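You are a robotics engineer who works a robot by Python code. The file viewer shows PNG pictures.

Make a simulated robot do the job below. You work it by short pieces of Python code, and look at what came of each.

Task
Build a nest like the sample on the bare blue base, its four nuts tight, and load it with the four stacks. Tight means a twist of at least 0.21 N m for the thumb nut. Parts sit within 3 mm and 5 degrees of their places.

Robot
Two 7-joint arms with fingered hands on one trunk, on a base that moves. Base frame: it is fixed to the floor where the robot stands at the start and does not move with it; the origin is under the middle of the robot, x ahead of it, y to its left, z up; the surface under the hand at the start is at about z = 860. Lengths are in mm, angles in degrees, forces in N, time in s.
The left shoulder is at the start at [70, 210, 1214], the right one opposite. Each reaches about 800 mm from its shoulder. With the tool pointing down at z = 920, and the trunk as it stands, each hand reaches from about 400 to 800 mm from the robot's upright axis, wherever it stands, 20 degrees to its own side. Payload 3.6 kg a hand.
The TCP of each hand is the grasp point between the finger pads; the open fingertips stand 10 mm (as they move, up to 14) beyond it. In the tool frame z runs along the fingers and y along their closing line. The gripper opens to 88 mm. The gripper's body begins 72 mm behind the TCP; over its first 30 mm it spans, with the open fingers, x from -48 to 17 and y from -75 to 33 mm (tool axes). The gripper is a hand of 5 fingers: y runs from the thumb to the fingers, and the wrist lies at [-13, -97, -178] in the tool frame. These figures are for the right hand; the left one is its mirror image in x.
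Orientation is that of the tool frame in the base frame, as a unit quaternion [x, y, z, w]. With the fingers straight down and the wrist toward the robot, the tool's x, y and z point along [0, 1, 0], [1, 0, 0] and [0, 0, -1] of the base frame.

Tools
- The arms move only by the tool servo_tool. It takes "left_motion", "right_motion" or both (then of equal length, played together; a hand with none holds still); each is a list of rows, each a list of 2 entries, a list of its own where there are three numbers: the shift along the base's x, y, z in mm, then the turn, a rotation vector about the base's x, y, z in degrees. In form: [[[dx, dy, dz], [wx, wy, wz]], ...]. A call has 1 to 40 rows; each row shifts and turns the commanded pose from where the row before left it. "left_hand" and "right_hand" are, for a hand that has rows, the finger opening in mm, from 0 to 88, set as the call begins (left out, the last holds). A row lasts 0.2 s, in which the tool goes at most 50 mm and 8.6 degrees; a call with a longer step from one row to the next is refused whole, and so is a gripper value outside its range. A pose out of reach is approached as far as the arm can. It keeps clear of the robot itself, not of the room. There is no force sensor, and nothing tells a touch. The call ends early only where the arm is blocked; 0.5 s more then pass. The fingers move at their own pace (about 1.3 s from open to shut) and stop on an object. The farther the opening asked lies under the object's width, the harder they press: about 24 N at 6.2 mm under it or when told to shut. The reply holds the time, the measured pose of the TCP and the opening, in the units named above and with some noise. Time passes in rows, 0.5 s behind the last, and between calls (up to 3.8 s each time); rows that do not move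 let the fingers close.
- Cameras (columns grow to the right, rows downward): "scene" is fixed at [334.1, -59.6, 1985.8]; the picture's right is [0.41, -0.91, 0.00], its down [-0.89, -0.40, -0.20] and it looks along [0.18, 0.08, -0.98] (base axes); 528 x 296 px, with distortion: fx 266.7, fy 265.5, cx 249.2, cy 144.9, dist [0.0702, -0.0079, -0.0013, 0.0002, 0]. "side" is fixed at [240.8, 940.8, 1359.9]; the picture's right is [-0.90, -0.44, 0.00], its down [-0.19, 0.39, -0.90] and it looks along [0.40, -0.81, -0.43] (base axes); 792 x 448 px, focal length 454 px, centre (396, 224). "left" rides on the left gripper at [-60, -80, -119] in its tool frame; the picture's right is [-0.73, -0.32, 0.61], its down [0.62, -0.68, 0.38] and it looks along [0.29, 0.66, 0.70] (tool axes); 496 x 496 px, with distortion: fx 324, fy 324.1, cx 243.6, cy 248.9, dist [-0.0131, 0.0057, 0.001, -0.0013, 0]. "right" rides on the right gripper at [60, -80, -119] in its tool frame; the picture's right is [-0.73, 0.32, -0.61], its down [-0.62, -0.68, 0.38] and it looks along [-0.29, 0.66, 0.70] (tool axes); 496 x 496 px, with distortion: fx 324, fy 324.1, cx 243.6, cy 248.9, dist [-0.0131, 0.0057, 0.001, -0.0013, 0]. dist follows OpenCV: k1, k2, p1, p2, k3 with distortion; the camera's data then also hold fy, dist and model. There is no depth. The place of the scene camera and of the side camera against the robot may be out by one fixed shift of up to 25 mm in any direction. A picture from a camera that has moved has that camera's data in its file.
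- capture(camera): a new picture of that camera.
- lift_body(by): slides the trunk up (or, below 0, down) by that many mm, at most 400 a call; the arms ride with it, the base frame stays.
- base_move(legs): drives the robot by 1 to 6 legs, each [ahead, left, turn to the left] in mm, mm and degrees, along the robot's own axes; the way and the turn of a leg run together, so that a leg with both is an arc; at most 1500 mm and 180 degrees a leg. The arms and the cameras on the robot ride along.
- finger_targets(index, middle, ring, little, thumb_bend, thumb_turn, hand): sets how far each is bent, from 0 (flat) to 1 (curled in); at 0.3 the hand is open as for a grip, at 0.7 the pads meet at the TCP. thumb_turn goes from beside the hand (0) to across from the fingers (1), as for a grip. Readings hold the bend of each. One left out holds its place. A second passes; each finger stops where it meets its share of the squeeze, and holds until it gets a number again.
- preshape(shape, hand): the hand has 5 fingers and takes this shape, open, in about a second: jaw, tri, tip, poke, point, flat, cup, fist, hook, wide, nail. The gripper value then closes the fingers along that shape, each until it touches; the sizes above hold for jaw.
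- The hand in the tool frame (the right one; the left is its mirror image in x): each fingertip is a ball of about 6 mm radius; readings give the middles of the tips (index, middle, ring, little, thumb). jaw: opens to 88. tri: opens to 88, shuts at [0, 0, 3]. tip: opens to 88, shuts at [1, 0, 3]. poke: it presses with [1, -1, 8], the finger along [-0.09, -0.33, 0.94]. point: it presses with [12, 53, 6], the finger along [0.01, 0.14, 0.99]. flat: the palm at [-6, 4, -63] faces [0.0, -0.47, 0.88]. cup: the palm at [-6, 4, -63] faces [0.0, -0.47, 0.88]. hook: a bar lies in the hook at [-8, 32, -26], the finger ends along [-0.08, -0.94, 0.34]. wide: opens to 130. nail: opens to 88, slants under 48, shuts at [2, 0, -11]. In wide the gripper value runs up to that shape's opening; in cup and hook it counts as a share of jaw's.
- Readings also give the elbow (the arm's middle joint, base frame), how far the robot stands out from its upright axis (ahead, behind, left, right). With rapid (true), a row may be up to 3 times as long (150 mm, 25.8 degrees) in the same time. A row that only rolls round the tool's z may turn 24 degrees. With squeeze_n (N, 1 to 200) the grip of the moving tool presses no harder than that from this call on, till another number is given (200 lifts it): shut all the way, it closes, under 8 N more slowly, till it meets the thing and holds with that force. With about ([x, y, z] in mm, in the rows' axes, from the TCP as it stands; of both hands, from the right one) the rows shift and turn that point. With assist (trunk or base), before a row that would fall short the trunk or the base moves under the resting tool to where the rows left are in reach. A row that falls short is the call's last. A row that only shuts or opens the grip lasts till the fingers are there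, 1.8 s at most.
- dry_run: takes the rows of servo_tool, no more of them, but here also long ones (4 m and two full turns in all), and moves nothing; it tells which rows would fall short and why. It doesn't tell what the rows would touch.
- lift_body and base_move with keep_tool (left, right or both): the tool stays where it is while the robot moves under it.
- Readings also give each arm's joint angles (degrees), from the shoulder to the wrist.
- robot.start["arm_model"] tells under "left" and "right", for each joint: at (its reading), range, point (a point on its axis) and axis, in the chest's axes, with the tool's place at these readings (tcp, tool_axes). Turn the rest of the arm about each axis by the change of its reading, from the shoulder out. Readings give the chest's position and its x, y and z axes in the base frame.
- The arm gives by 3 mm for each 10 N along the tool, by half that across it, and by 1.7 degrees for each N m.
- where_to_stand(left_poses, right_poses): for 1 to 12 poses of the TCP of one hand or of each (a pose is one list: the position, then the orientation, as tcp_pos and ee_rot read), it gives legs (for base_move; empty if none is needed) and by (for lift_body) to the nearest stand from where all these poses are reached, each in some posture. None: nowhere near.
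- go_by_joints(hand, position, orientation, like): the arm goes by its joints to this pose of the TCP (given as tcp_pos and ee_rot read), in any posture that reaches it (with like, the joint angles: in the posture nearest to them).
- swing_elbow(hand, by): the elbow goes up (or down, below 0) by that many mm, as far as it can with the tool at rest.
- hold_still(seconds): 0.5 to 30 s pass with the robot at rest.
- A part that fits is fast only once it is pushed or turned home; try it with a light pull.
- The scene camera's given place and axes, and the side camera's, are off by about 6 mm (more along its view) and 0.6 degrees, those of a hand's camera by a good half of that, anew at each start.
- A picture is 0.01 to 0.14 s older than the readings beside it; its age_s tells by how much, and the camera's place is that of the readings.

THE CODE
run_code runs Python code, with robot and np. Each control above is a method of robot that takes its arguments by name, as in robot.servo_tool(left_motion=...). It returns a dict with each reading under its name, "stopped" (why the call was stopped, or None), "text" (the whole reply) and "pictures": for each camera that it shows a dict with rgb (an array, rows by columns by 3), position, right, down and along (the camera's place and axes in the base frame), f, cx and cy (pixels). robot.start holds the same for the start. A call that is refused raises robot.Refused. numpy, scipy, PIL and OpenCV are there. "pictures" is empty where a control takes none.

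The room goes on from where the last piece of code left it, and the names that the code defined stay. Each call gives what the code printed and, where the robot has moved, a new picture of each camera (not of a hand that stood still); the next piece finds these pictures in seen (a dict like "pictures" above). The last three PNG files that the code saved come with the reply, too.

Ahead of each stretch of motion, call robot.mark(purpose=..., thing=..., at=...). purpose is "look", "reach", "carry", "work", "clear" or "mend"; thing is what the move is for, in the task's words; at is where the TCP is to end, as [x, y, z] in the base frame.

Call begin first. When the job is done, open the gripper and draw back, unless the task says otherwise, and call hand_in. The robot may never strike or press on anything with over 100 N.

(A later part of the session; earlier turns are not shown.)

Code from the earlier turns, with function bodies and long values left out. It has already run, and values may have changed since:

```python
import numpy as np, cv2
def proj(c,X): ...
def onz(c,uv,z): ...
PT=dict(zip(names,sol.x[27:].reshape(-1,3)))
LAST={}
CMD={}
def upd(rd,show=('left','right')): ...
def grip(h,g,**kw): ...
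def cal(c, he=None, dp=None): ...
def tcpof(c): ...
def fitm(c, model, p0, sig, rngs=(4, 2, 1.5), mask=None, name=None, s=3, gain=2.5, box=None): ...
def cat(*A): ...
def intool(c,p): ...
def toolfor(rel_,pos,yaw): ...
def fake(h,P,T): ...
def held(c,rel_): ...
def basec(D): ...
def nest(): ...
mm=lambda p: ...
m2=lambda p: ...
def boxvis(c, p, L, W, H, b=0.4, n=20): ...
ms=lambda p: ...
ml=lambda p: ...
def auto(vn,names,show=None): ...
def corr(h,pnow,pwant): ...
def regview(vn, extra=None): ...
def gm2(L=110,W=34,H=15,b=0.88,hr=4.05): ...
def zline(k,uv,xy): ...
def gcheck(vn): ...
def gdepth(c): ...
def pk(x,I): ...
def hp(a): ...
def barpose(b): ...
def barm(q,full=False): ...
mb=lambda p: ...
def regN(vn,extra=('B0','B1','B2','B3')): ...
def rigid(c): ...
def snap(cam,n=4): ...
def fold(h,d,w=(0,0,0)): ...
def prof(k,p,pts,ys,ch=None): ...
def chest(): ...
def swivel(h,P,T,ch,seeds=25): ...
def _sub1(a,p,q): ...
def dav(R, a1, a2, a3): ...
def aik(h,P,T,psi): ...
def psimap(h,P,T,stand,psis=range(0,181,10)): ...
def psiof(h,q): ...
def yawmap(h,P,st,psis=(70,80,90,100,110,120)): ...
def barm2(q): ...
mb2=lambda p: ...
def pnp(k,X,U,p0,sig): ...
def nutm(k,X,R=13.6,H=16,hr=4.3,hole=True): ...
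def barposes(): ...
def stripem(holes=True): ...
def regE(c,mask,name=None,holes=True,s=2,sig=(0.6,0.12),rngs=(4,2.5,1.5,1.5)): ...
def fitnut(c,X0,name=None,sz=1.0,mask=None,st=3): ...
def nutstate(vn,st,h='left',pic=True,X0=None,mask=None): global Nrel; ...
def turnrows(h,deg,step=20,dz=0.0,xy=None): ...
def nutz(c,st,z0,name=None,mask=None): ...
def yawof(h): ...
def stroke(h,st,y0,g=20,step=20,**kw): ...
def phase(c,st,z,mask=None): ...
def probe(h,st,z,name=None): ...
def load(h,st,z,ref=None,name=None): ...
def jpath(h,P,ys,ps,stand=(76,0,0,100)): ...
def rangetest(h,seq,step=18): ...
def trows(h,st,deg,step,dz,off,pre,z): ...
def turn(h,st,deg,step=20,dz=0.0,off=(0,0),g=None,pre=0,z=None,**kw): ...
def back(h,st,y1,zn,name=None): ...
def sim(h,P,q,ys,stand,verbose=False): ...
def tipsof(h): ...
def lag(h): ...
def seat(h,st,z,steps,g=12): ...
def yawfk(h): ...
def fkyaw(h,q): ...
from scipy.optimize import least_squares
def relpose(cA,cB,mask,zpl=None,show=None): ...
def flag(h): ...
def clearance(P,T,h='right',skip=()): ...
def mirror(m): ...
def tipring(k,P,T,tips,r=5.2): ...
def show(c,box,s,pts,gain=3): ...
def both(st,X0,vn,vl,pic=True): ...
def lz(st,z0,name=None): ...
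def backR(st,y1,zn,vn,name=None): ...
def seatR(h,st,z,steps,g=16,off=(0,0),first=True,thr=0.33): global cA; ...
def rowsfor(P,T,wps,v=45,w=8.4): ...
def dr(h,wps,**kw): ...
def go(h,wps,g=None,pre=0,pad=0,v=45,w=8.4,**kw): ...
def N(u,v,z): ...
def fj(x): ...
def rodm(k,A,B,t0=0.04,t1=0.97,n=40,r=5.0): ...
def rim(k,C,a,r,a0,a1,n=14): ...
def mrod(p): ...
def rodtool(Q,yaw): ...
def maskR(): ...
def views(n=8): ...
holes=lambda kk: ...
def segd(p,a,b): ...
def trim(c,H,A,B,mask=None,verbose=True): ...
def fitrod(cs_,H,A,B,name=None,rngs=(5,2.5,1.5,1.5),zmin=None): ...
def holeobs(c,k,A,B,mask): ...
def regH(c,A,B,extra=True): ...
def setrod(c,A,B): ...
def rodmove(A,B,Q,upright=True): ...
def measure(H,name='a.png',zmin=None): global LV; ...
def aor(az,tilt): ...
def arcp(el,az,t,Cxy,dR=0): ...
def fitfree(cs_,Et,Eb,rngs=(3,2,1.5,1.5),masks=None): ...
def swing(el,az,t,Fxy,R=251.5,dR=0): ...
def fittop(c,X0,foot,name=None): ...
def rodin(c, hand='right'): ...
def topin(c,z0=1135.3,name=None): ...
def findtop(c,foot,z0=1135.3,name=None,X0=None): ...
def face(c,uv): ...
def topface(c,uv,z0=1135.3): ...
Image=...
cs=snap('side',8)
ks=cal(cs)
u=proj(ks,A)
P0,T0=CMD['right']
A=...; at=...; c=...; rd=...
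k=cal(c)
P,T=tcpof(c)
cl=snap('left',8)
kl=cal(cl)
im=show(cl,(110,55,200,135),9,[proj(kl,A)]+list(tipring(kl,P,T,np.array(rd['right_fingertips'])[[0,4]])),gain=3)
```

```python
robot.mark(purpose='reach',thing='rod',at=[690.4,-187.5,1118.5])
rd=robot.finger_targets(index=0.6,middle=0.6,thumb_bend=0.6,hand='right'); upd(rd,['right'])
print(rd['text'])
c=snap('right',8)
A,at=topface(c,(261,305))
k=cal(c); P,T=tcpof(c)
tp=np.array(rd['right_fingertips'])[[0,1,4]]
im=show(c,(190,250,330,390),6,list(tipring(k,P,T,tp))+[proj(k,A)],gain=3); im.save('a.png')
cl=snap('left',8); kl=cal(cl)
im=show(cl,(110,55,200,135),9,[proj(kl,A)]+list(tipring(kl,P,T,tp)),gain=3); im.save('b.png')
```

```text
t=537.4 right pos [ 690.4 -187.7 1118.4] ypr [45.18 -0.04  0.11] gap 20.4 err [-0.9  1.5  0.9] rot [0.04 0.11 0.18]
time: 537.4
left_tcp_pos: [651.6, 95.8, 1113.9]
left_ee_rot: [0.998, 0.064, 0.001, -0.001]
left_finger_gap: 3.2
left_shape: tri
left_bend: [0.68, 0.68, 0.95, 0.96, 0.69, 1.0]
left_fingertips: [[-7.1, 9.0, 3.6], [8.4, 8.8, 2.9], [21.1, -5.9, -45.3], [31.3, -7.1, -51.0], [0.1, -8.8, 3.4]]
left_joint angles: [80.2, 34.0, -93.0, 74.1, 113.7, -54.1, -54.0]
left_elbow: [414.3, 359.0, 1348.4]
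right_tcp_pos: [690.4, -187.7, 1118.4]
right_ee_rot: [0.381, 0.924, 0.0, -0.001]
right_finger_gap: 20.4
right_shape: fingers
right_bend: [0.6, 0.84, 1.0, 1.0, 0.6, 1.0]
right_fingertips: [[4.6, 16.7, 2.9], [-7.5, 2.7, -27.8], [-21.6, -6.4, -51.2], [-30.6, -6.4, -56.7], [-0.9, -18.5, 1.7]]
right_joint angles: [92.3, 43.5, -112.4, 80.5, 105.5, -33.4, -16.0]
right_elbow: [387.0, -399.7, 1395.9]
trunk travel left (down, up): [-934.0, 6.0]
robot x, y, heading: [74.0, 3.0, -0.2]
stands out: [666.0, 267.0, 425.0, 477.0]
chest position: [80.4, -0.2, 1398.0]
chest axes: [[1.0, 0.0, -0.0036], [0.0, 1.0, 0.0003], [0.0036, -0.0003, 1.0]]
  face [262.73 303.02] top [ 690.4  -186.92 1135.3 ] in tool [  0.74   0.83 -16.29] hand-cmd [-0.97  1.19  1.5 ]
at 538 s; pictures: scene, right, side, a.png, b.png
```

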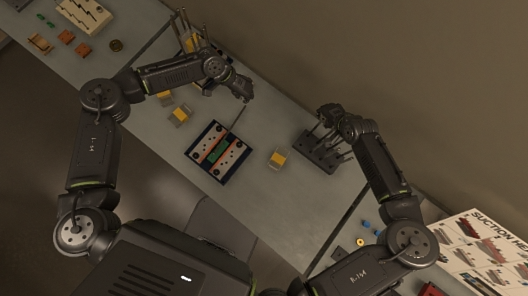

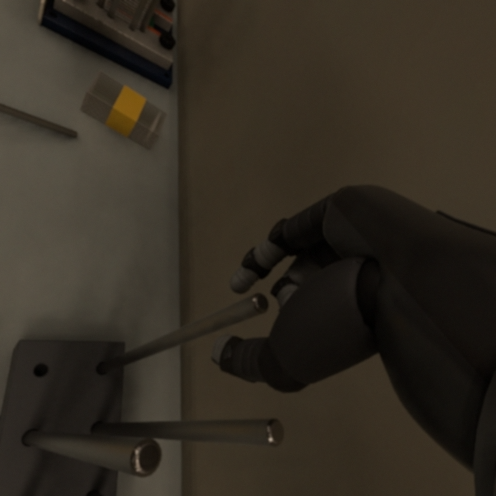

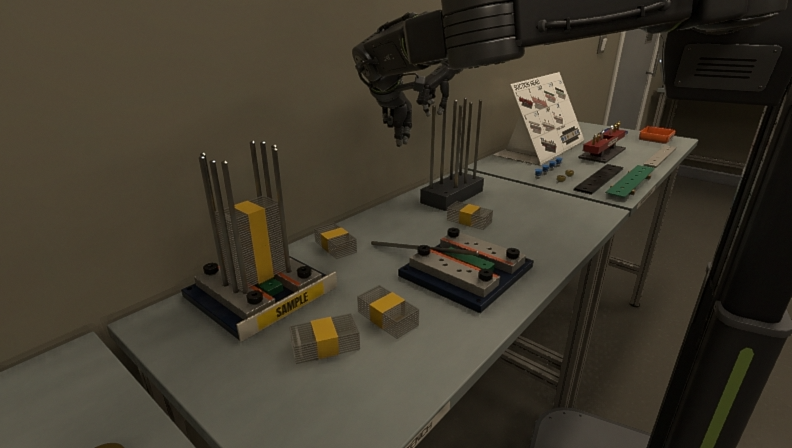

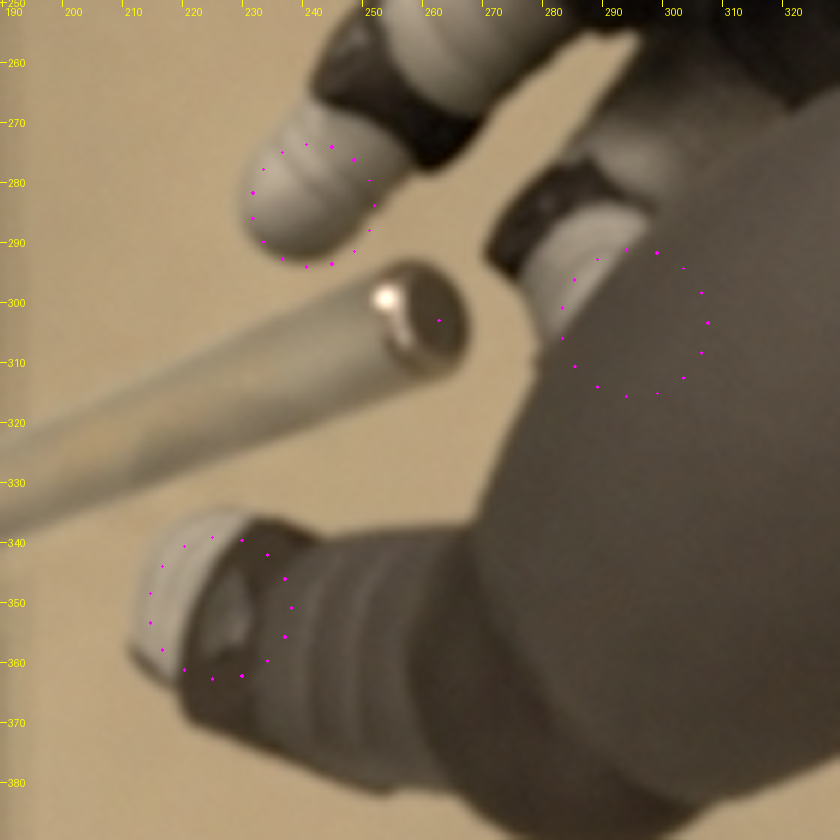

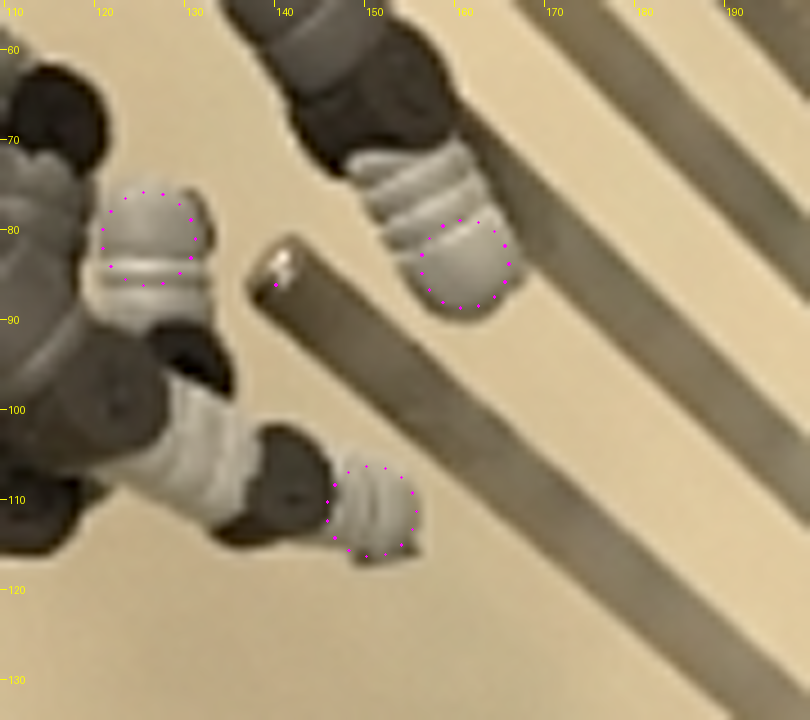

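```python
def peek(box=(190,250,330,390),sel=(0,1,4),uv=(261,305)):
    global c,cl,A,at
    rd=LAST['rd']; c=snap('right',6); A,at=topface(c,uv)
    k=cal(c); P,T=tcpof(c); tp=np.array(rd['right_fingertips'])[list(sel)]
    W_=Image.new('RGB',(1400,700))
    W_.paste(show(c,box,5,list(tipring(k,P,T,tp))+[proj(k,A)],gain=3),(0,0))
    cl=snap('left',6); kl=cal(cl); u=proj(kl,P).round().astype(int)
    W_.paste(show(cl,(u[0]-45,u[1]-40,u[0]+25,u[1]+30),10,[proj(kl,A)]+list(tipring(kl,P,T,tp)),gain=3),(700,0)); W_.save('a.png')
    print(rd['time'],rd['right_bend'],tp.tolist(),rd['right_finger_gap'])
rd=robot.finger_targets(middle=0.6,hand='right'); upd(rd,['right'])
peek()
```

```text
t=538.9 right pos [ 690.5 -187.7 1118.4] ypr [45.18 -0.04  0.11] gap 20.3 err [-0.8  1.5  0.9] rot [0.04 0.11 0.18]
  face [263.1 303.3] top [ 690.56 -187.08 1135.3 ] in tool [  0.51   0.83 -16.29] hand-cmd [-0.97  1.2   1.5 ]
538.9 [0.6, 0.76, 1.0, 1.0, 0.6, 1.0] [[4.6, 16.7, 2.9], [-7.8, 6.1, -12.9], [-1.6, -16.4, 2.0]] 20.3
at 539 s; pictures: scene, side, a.png
```

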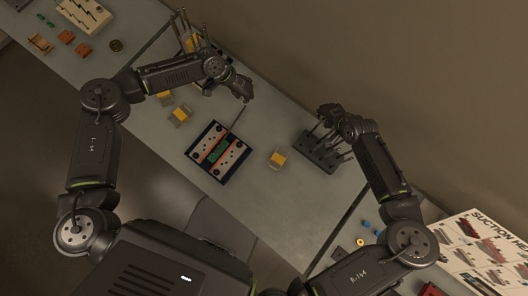

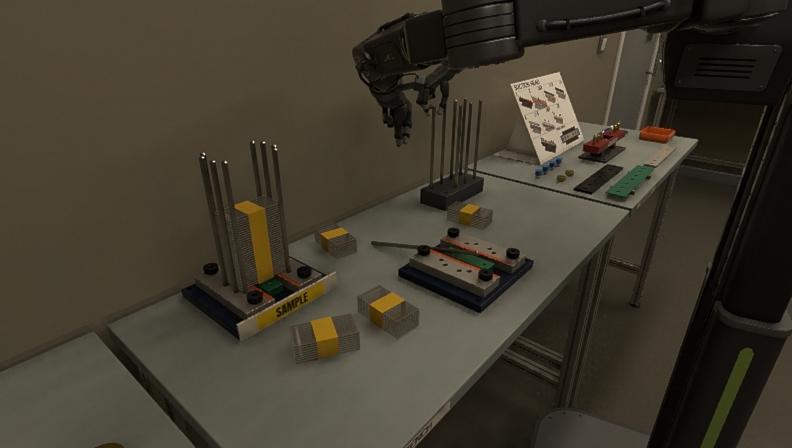

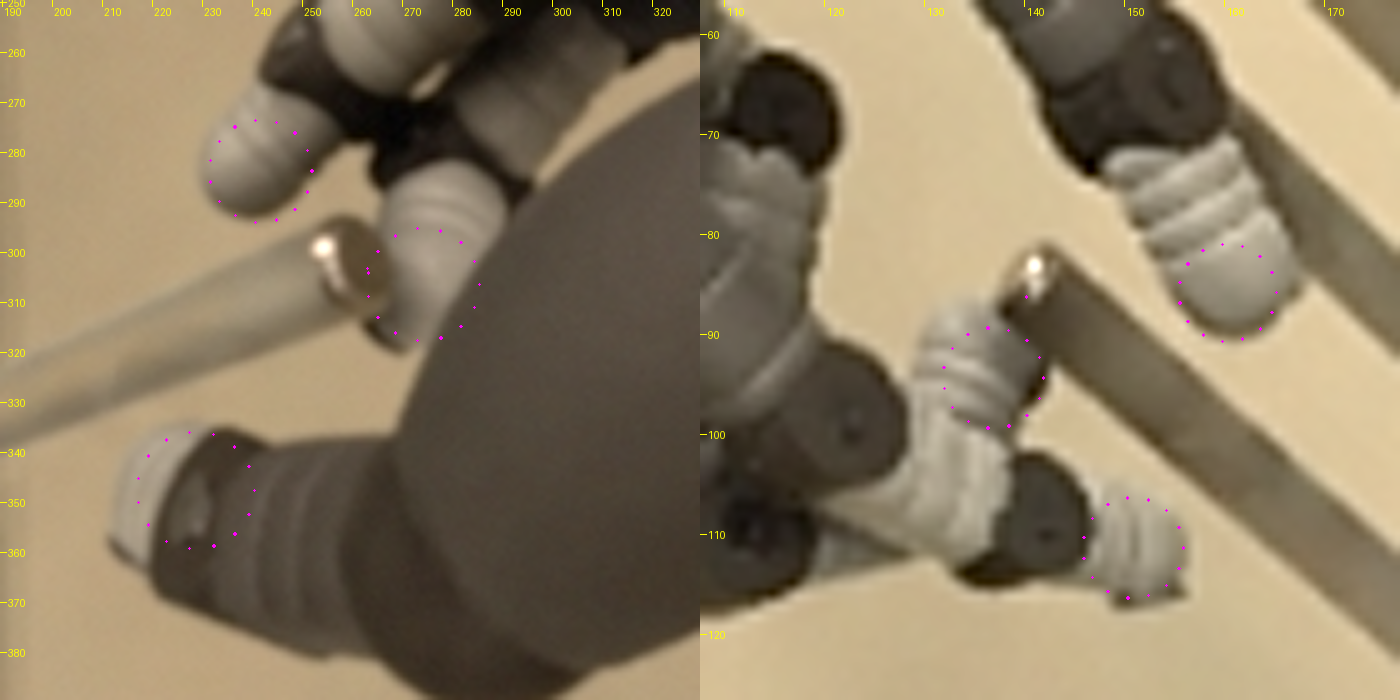

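```python
rd=robot.finger_targets(middle=0.6,hand='right'); upd(rd,['right'])
print([l for l in rd['text'].split('\n') if not l.startswith(('left','right_j','right_e','trunk','robot','stands','chest'))])
peek()
```

```text
t=540.3 right pos [ 690.5 -187.7 1118.4] ypr [45.18 -0.04  0.11] gap 20.3 err [-0.8  1.5  0.9] rot [0.04 0.11 0.18]
['time: 540.3', 'right_tcp_pos: [690.5, -187.7, 1118.4]', 'right_finger_gap: 20.3', 'right_shape: fingers', 'right_bend: [0.6, 0.7, 1.0, 1.0, 0.6, 1.0]', 'right_fingertips: [[4.6, 16.7, 2.9], [-8.8, 12.6, -3.2], [-21.6, -6.4, -51.2], [-30.6, -6.4, -56.7], [-1.6, -16.4, 2.0]]']
  face [262.82 303.17] top [ 690.43 -186.99 1135.3 ] in tool [  0.66   0.79 -16.29] hand-cmd [-0.97  1.2   1.5 ]
540.3 [0.6, 0.7, 1.0, 1.0, 0.6, 1.0] [[4.6, 16.7, 2.9], [-8.8, 12.6, -3.2], [-1.6, -16.4, 2.0]] 20.3
at 540 s; pictures: scene, side, a.png
```

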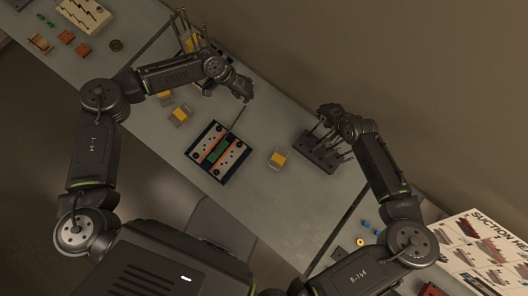

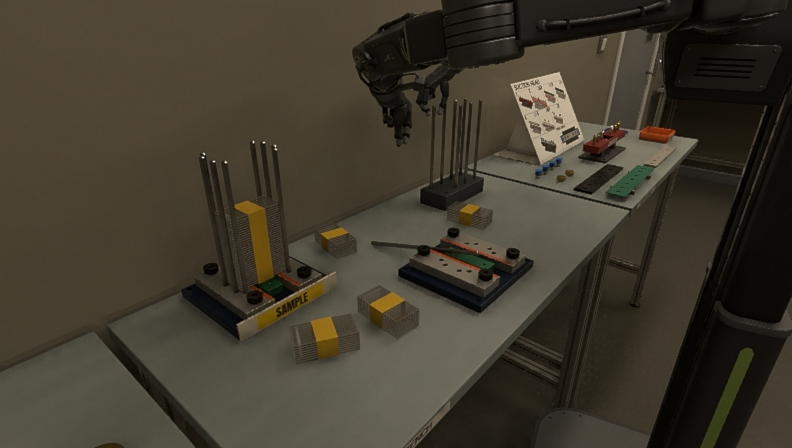

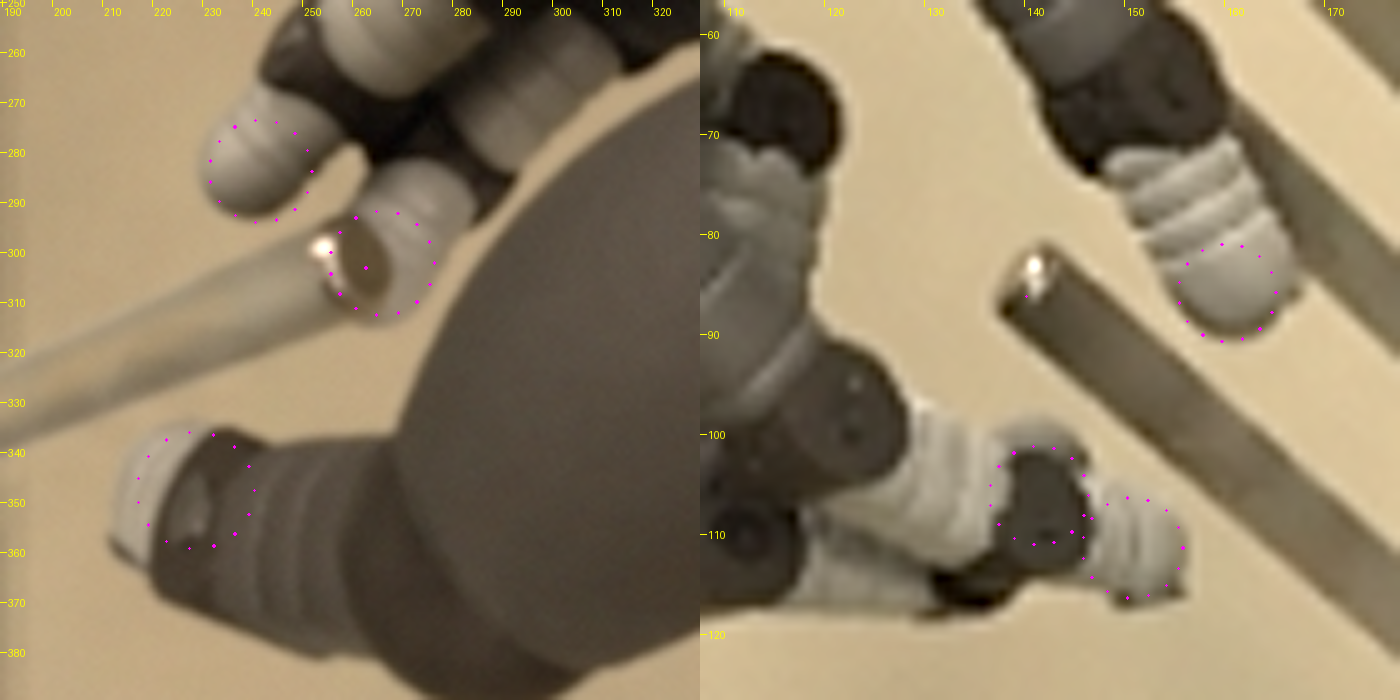

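```python
P0,T0=CMD['right']
rd=go('right',[(P0+np.array([-1.6,1.9,0]),T0,1)])
rd=robot.finger_targets(index=0.69,middle=0.69,hand='right'); upd(rd,['right'])
peek()
```

```text
t=541.1 right pos [ 689.4 -185.3 1119.4] ypr [45.18 -0.    0.  ] gap 20.4 err [-0.3  2.   1.9] rot [0.   0.   0.18]
t=542.2 right pos [ 689.4 -185.1 1119.5] ypr [45.18 -0.04  0.11] gap 10.7 err [-0.3  2.2  2. ] rot [0.04 0.11 0.18]
  face [266.   306.28] top [ 689.69 -185.37 1135.3 ] in tool [ -1.12   0.25 -16.71] hand-cmd [-1.    2.56  1.09]
542.2 [0.68, 0.69, 1.0, 1.0, 0.6, 1.0] [[5.1, 8.0, 3.6], [-8.8, 7.3, 3.8], [-1.8, -17.1, 2.0]] 10.7
at 542 s; pictures: scene, right, side, a.png
```

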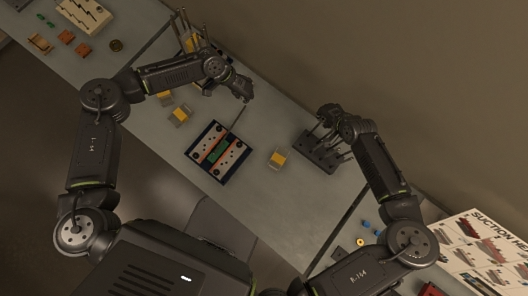

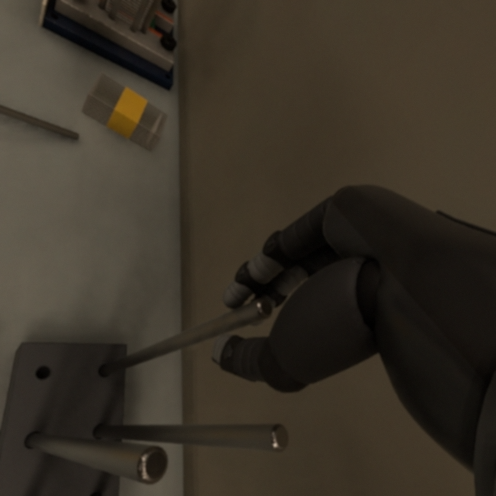

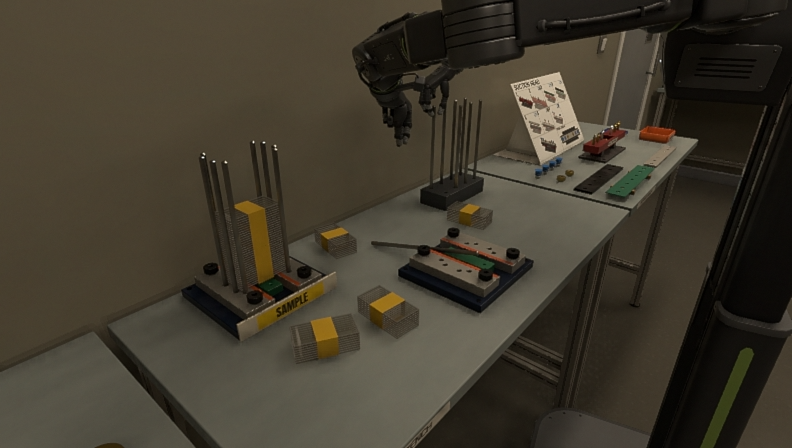

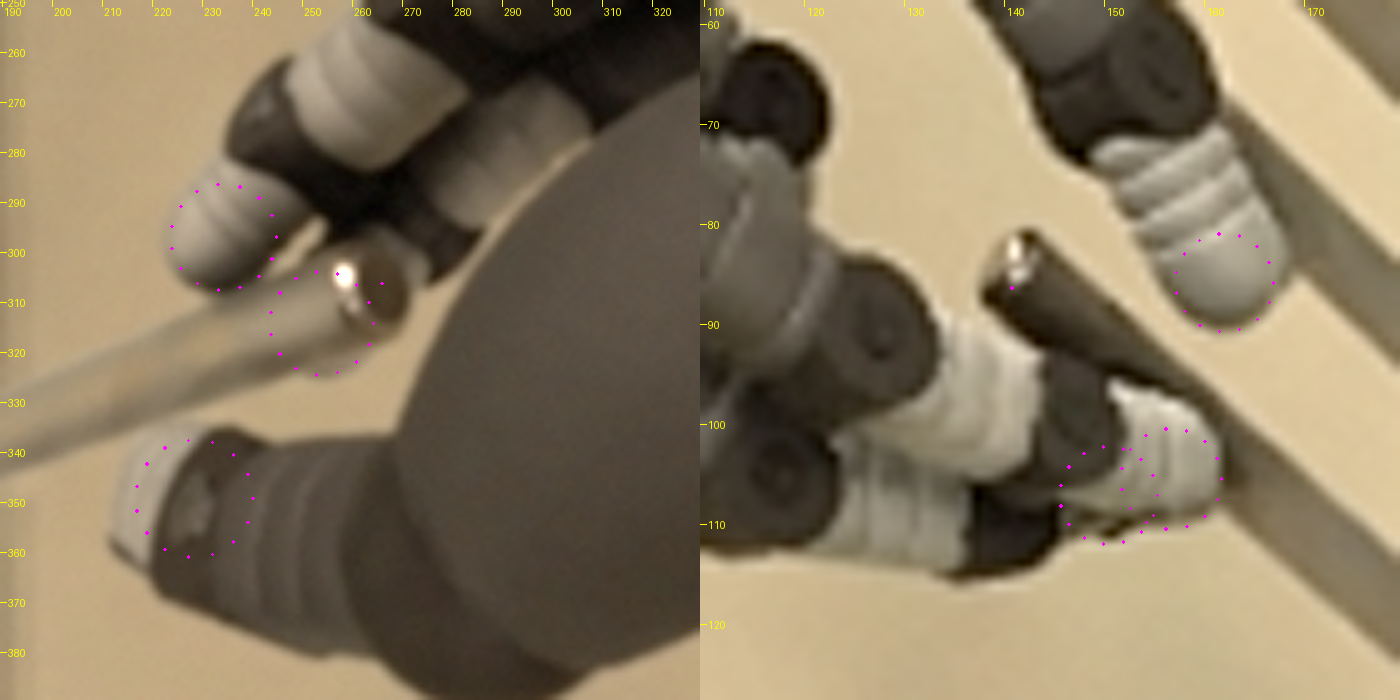

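```python
rd=robot.finger_targets(thumb_bend=0.72,hand='right'); upd(rd,['right'])
peek()
```

```text
t=543.4 right pos [ 689.4 -185.5 1119. ] ypr [45.18 -0.04  0.11] gap 0.0 err [-0.3  1.8  1.5] rot [0.04 0.11 0.18]
  face [251.98 307.55] top [ 681.11 -184.99 1135.3 ] in tool [  5.47  -5.28 -17.2 ] hand-cmd [-1.01  2.22  0.59]
543.4 [0.64, 0.7, 1.0, 1.0, 0.72, 1.0] [[4.7, 10.8, 4.3], [-9.9, 6.3, 3.1], [1.1, -3.1, 1.0]] 0.0
at 543 s; pictures: scene, right, side, a.png
```

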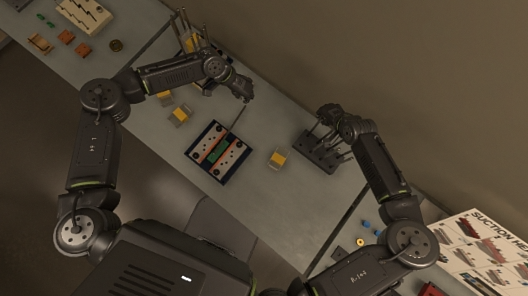

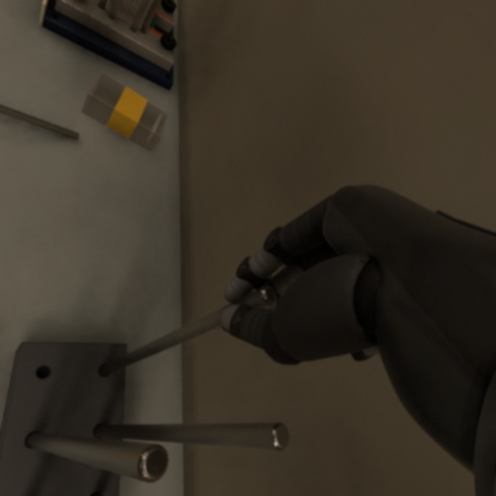

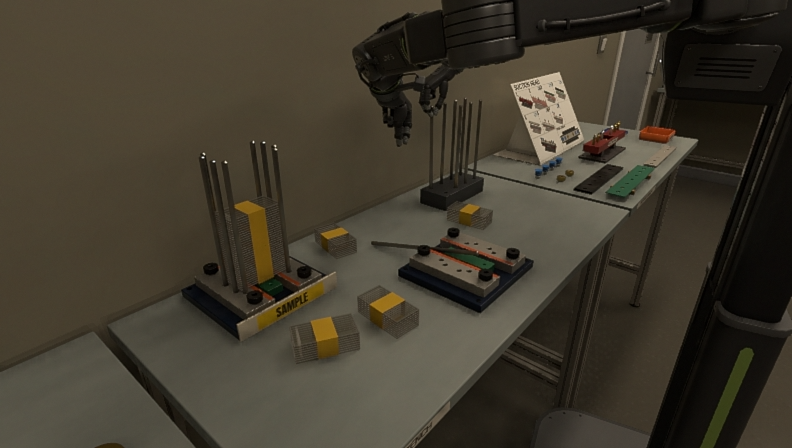

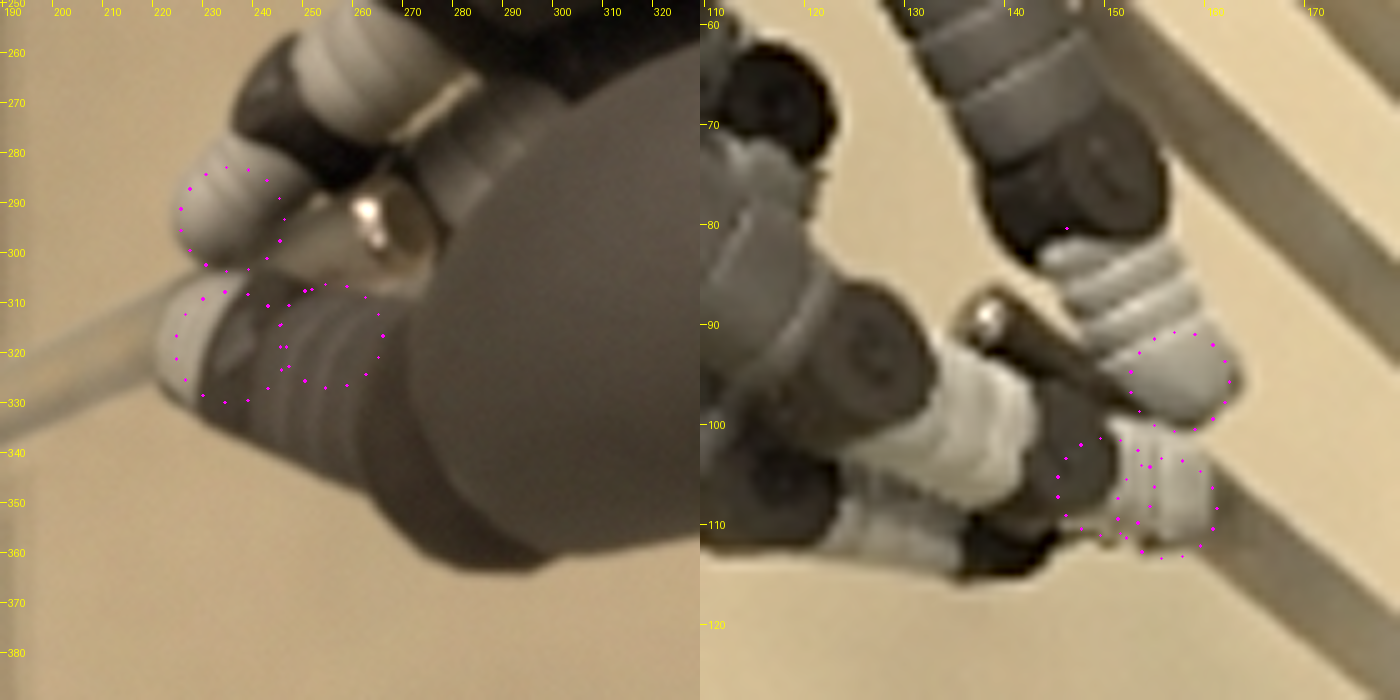

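```python
A,at=topface(c,(269,295))
d=np.r_[np.array([689.9,-186.6])-A[:2],0]; print(d)
robot.mark(purpose='carry',thing='rod',at=[431.9,92.5,1128])
P0,T0=CMD['right']
rd=go('right',[(P0+d,T0,1),(P0+d+[0,0,30],T0,3)])
def top_by_tool(c,uv,zt=-16.5):
    k=cal(c); P,T=tcpof(c); u=face(c,uv); A=onz(k,u,P[2]-zt); return u.round(2),(T.T@(A-P)).round(2)
def peek2(uv=(269,295),name='a.png'):
    global c,cl,cs
    rd=LAST['rd']; c=snap('right',4); cl=snap('left',4)
    k=cal(c); P,T=tcpof(c); tp=np.array(rd['right_fingertips'])[[0,1,4]]
    W_=Image.new('RGB',(1400,700))
    W_.paste(show(c,(190,250,330,390),5,list(tipring(k,P,T,tp)),gain=3),(0,0))
    kl=cal(cl); u=proj(kl,P).round().astype(int); u=np.clip(u,[45,40],[470,465])
    W_.paste(show(cl,(u[0]-45,u[1]-40,u[0]+25,u[1]+30),10,list(tipring(kl,P,T,tp)),gain=3),(700,0)); W_.save(name)
    print(rd['time'],rd['right_bend'],tp.tolist(),top_by_tool(c,uv))
peek2()
```

```text
face [272.29 290.73] top [ 695.97 -179.61 1135.3 ] in tool [ -1.26   9.01 -17.2 ] hand-cmd [-1.01  2.22  0.59]
[-6.07 -6.99  0.  ]
t=544.8 right pos [ 681.7 -193.  1149.6] ypr [45.18  0.11  0.04] gap 0.0 err [-1.9  1.3  2.1] rot [ 0.11 -0.04  0.18]
544.8 [0.64, 0.71, 1.0, 1.0, 0.73, 1.0] [[6.6, 10.2, 4.5], [-9.8, 2.9, 2.0], [-0.2, -2.0, 0.7]] (array([271.13, 293.69]), array([ -1.64,   7.81, -16.49]))
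at 545 s; pictures: scene, right, side, a.png
```

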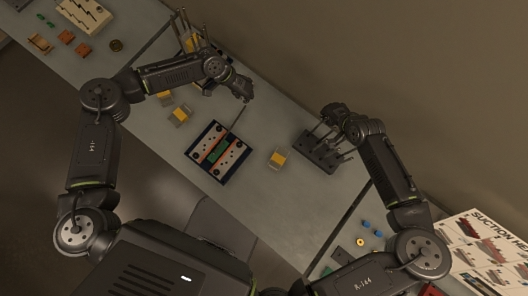

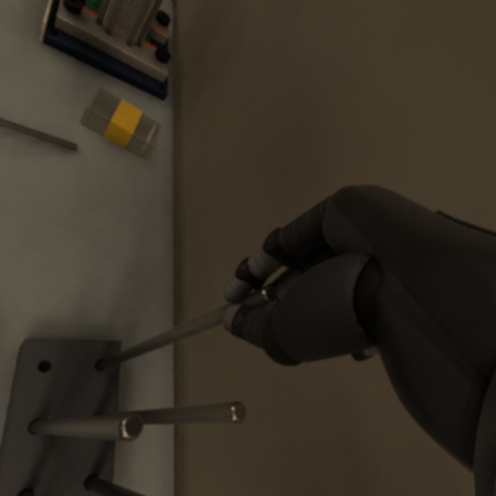

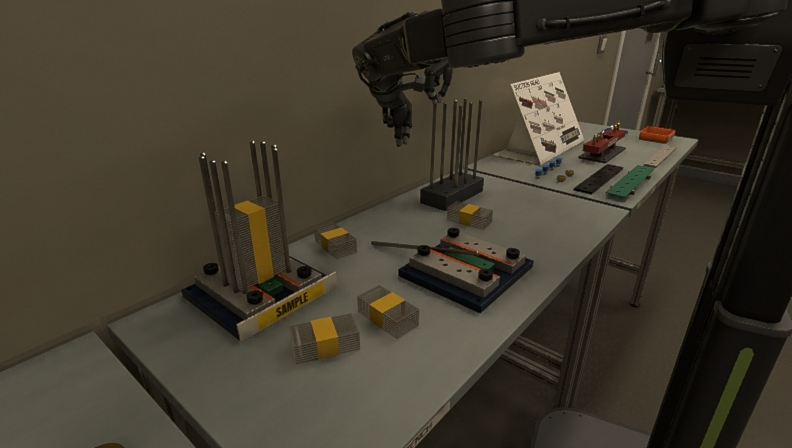

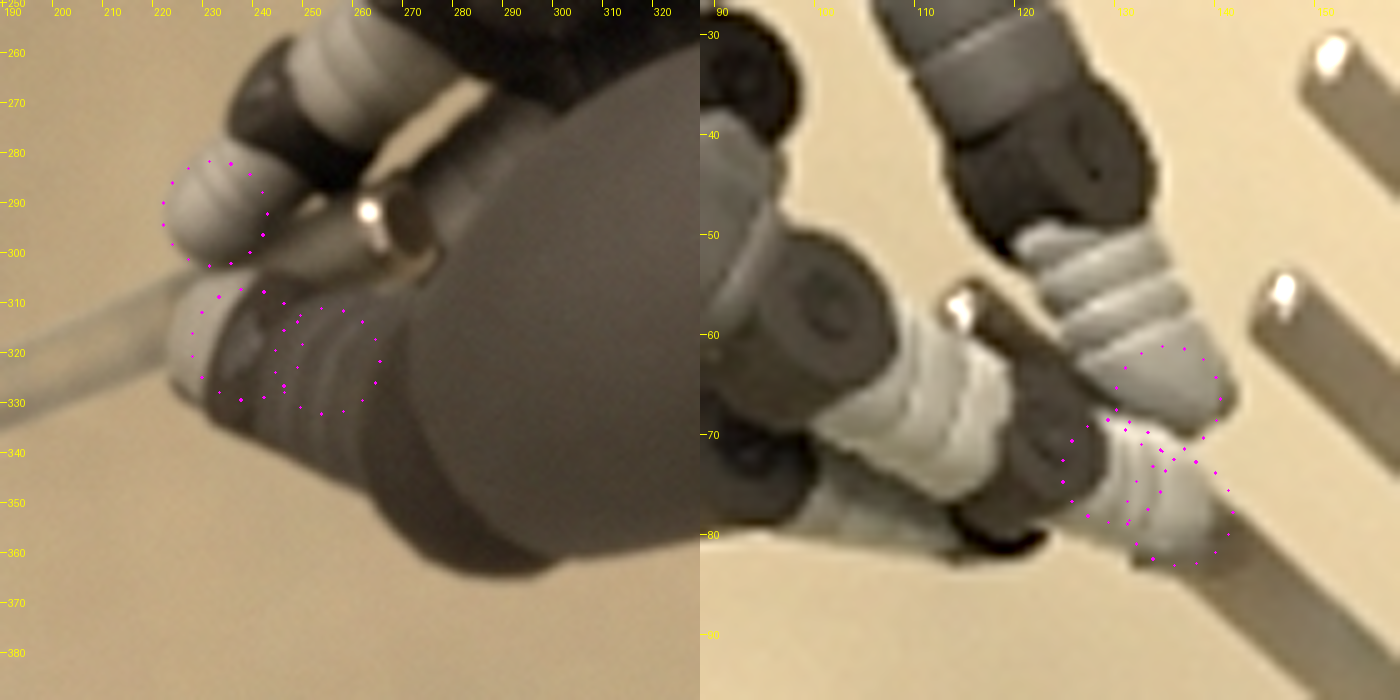

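```python
rd=robot.hold_still(seconds=3); upd(rd,['right'])
peek2((271,294))
```

```text
t=547.8 right pos [ 681.6 -193.  1149.3] ypr [45.18  0.11  0.04] gap 0.0 err [-2.   1.3  1.8] rot [ 0.11 -0.04  0.18]
547.8 [0.64, 0.71, 1.0, 1.0, 0.73, 1.0] [[6.6, 10.2, 4.5], [-9.8, 2.9, 2.0], [-0.2, -2.0, 0.7]] (array([271.19, 293.56]), array([ -1.64,   7.89, -16.5 ]))
at 548 s; pictures: scene, side, a.png
```

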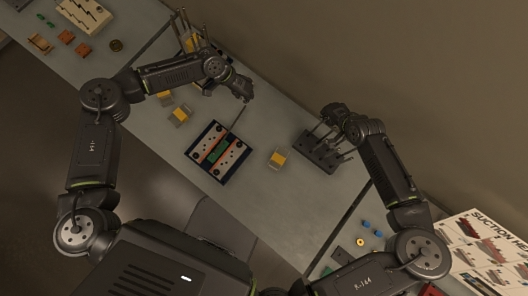

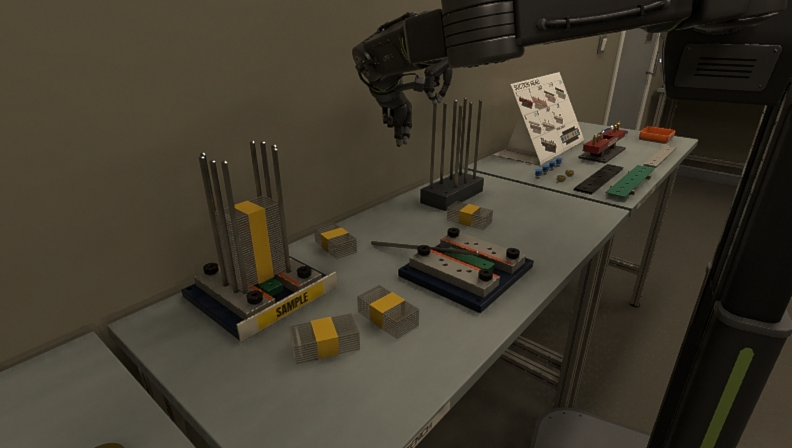

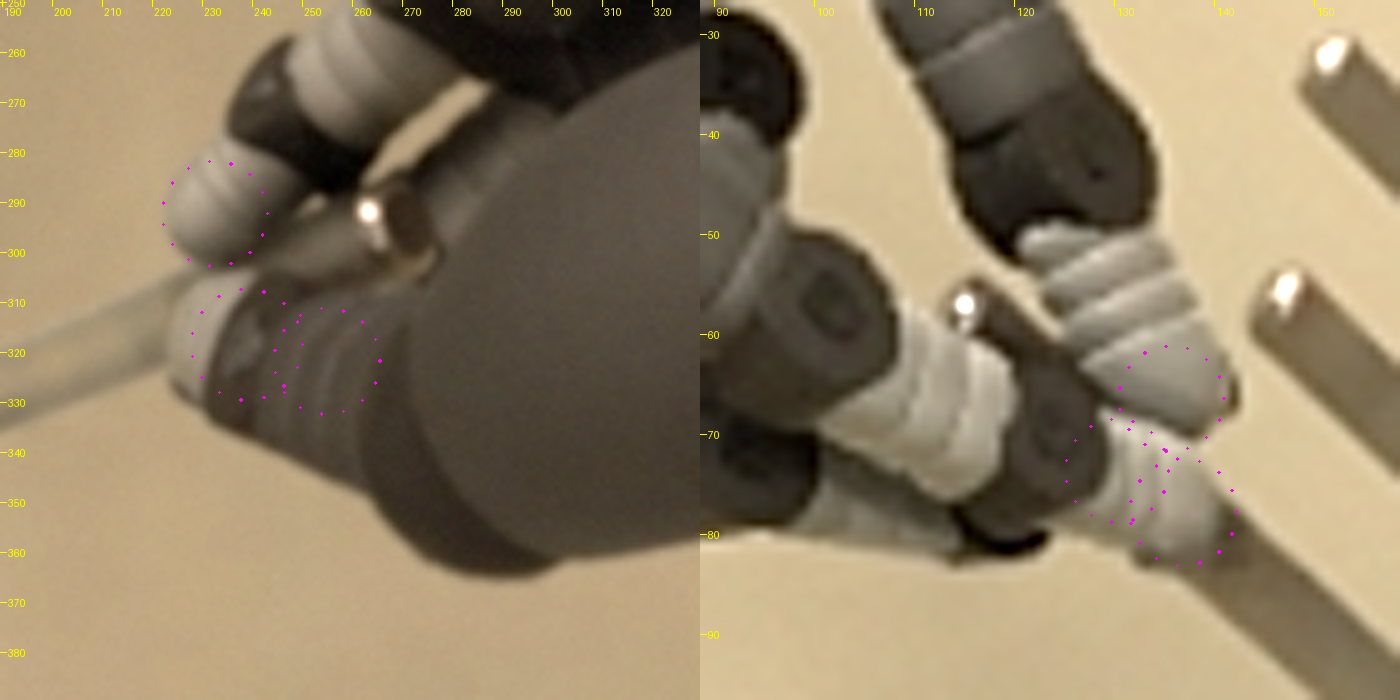

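```python
P0,T0=CMD['right']
rd=go('right',[(P0+[0,0,25],T0,3)])
peek2((271,294))
def hang(c,p0=None):
    P,T=tcpof(c); k=cal(c)
    def mrod(p):
        A=P+T@np.array([p[0],p[1],-16.5]); B=P+T@np.array([p[2],p[3],253.]); a=(B-A)/np.linalg.norm(B-A)
        return cat(rodm(k,A,B,0.2,0.97,30,4.85),rim(k,B-a*0.5,a,4.6,130,230,10))
    return fitm(k,mrod,p0,[.3,.3,3,3],rngs=(5,3,2,1.5))
cs=snap('side',4)
W_=Image.new('RGB',(1400,700)); W_.paste(show(c,(40,280,240,480),3,[],gain=3),(0,0)); W_.paste(show(cs,(380,60,520,230),4,[],gain=2.5),(700,0)); W_.save('b.png')
```

```text
t=548.8 right pos [ 681.9 -192.3 1173.7] ypr [45.18  0.15 -0.06] gap 0.0 err [-1.7  2.   1.2] rot [ 0.06 -0.15  0.18]
548.8 [0.64, 0.71, 1.0, 1.0, 0.73, 1.0] [[6.6, 10.2, 4.5], [-9.8, 2.9, 2.0], [-0.2, -2.0, 0.7]] (array([271.69, 291.07]), array([ -1.48,   9.24, -16.48]))
at 549 s; pictures: scene, right, side, a.png, b.png
```

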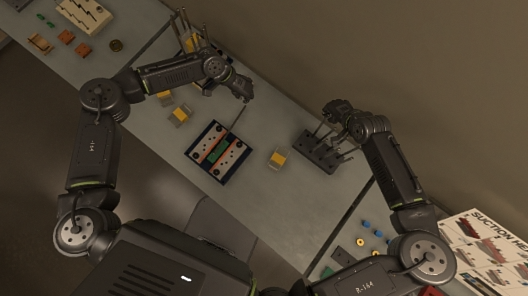

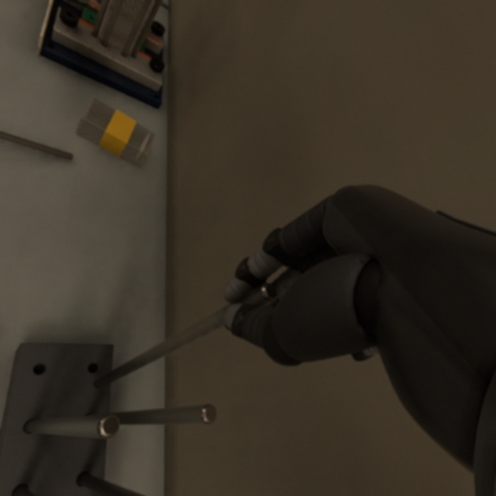

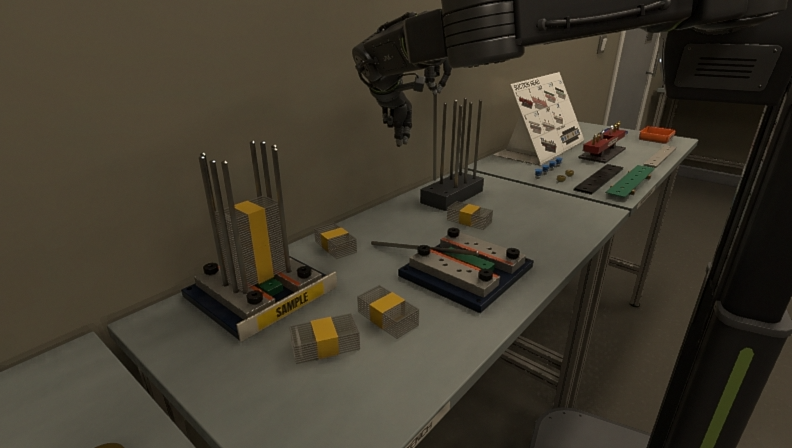

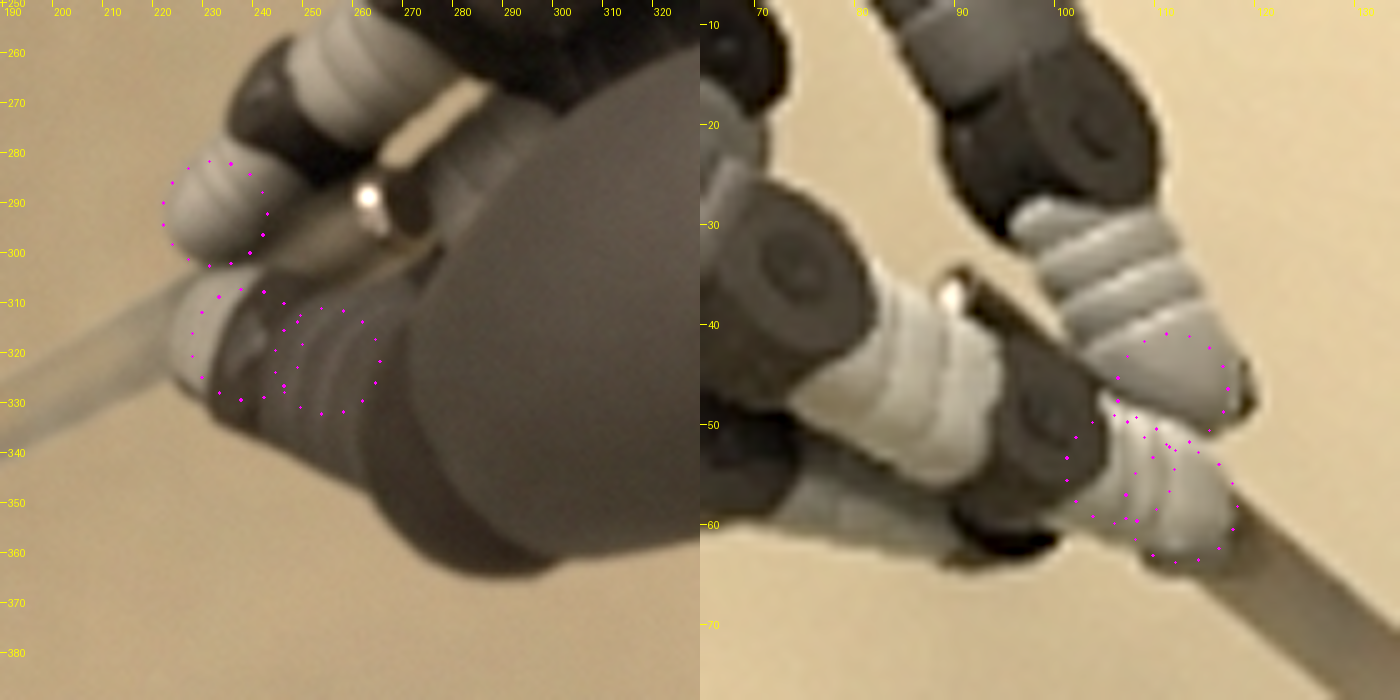

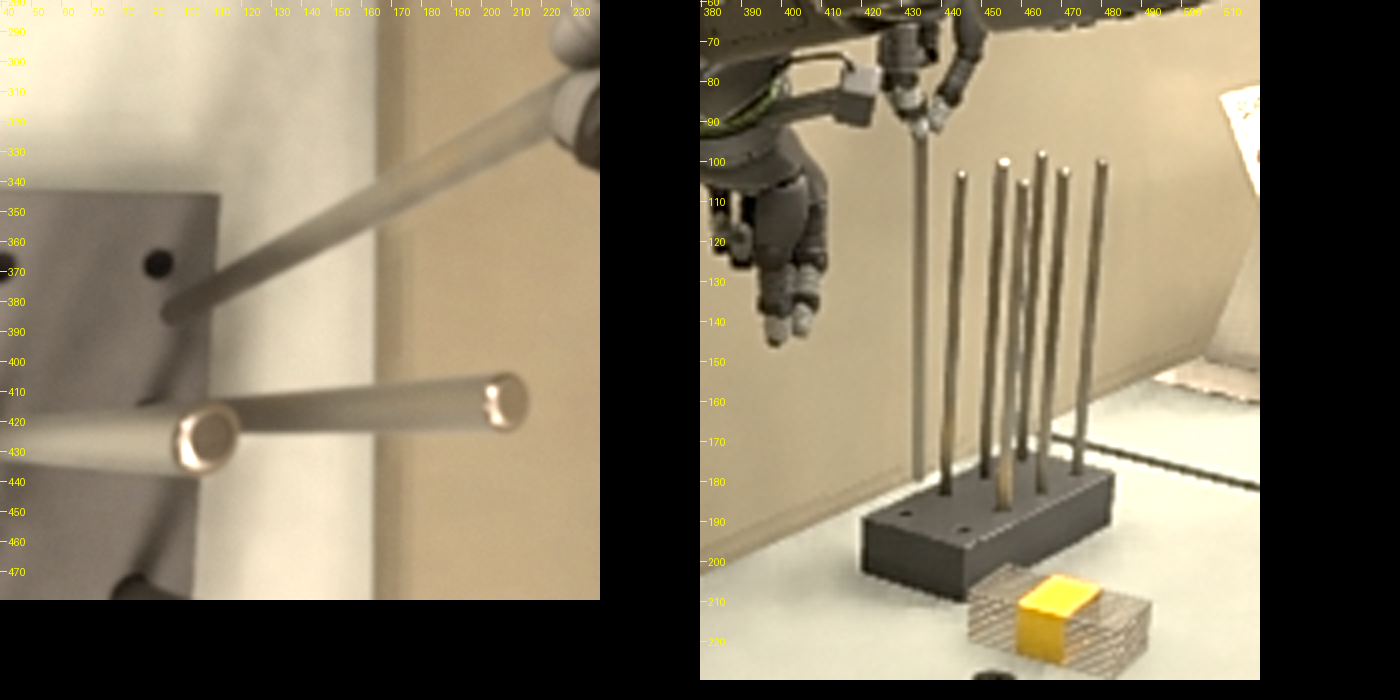

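```python
def hangm(c,p0):
    P,T=tcpof(c); k=cal(c)
    def mrod(p):
        A=P+T@np.array([p[0],p[1],-16.5]); a=np.array([p[2]-p[0],p[3]-p[1],0.]); a[2]=np.sqrt(269.5**2-a@a); B=A+T@a; a=T@a/269.5
        return cat(rodm(k,A,B,0.22,0.97,30,4.85),rim(k,B-a*0.5,a,4.6,130,230,10))
    return fitm(k,mrod,p0,[.3,.3,3,3],rngs=(4,3,2,1.5))
def tipguess(c,uv,At):
    k=cal(c); P,T=tcpof(c); A=P+T@At
    so=least_squares(lambda B:np.r_[proj(k,B)-uv,np.linalg.norm(B-A)-269.5],A-[0,0,269.]); return T.T@(so.x-P)
u,At=top_by_tool(c,(271,291)); Bt=tipguess(c,np.array([97.5,383.]),At); print(At,Bt)
r0=hangm(c,[*At[:2],*Bt[:2]]); print(r0[0],r0[2])
c2=snap('right',4); print(top_by_tool(c2,(271,291)),c2['tips'][[0,1,4]].tolist())
r1=hangm(c2,r0[0]); print(r1[0],r1[2])
W_=Image.new('RGB',(1400,700)); W_.paste(show(c2,(40,280,240,480),3,[],gain=3),(0,0)); W_.paste(show(c2,(190,250,330,390),5,[],gain=3),(700,0)); W_.save('b.png')
```

```text
[ -1.22   9.55 -16.48] [ -9.89  -4.32 252.52]
[ -0.94  10.05 -10.3   -4.66] (70, 0.45)
(array([271.5 , 290.24]), array([ -1.24,   9.55, -16.48])) [[6.6, 10.2, 4.5], [-9.8, 2.9, 2.0], [-0.2, -2.0, 0.7]]
[ -0.91  10.34 -10.41  -4.62] (69, 0.38)
at 549 s; pictures: b.png
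```

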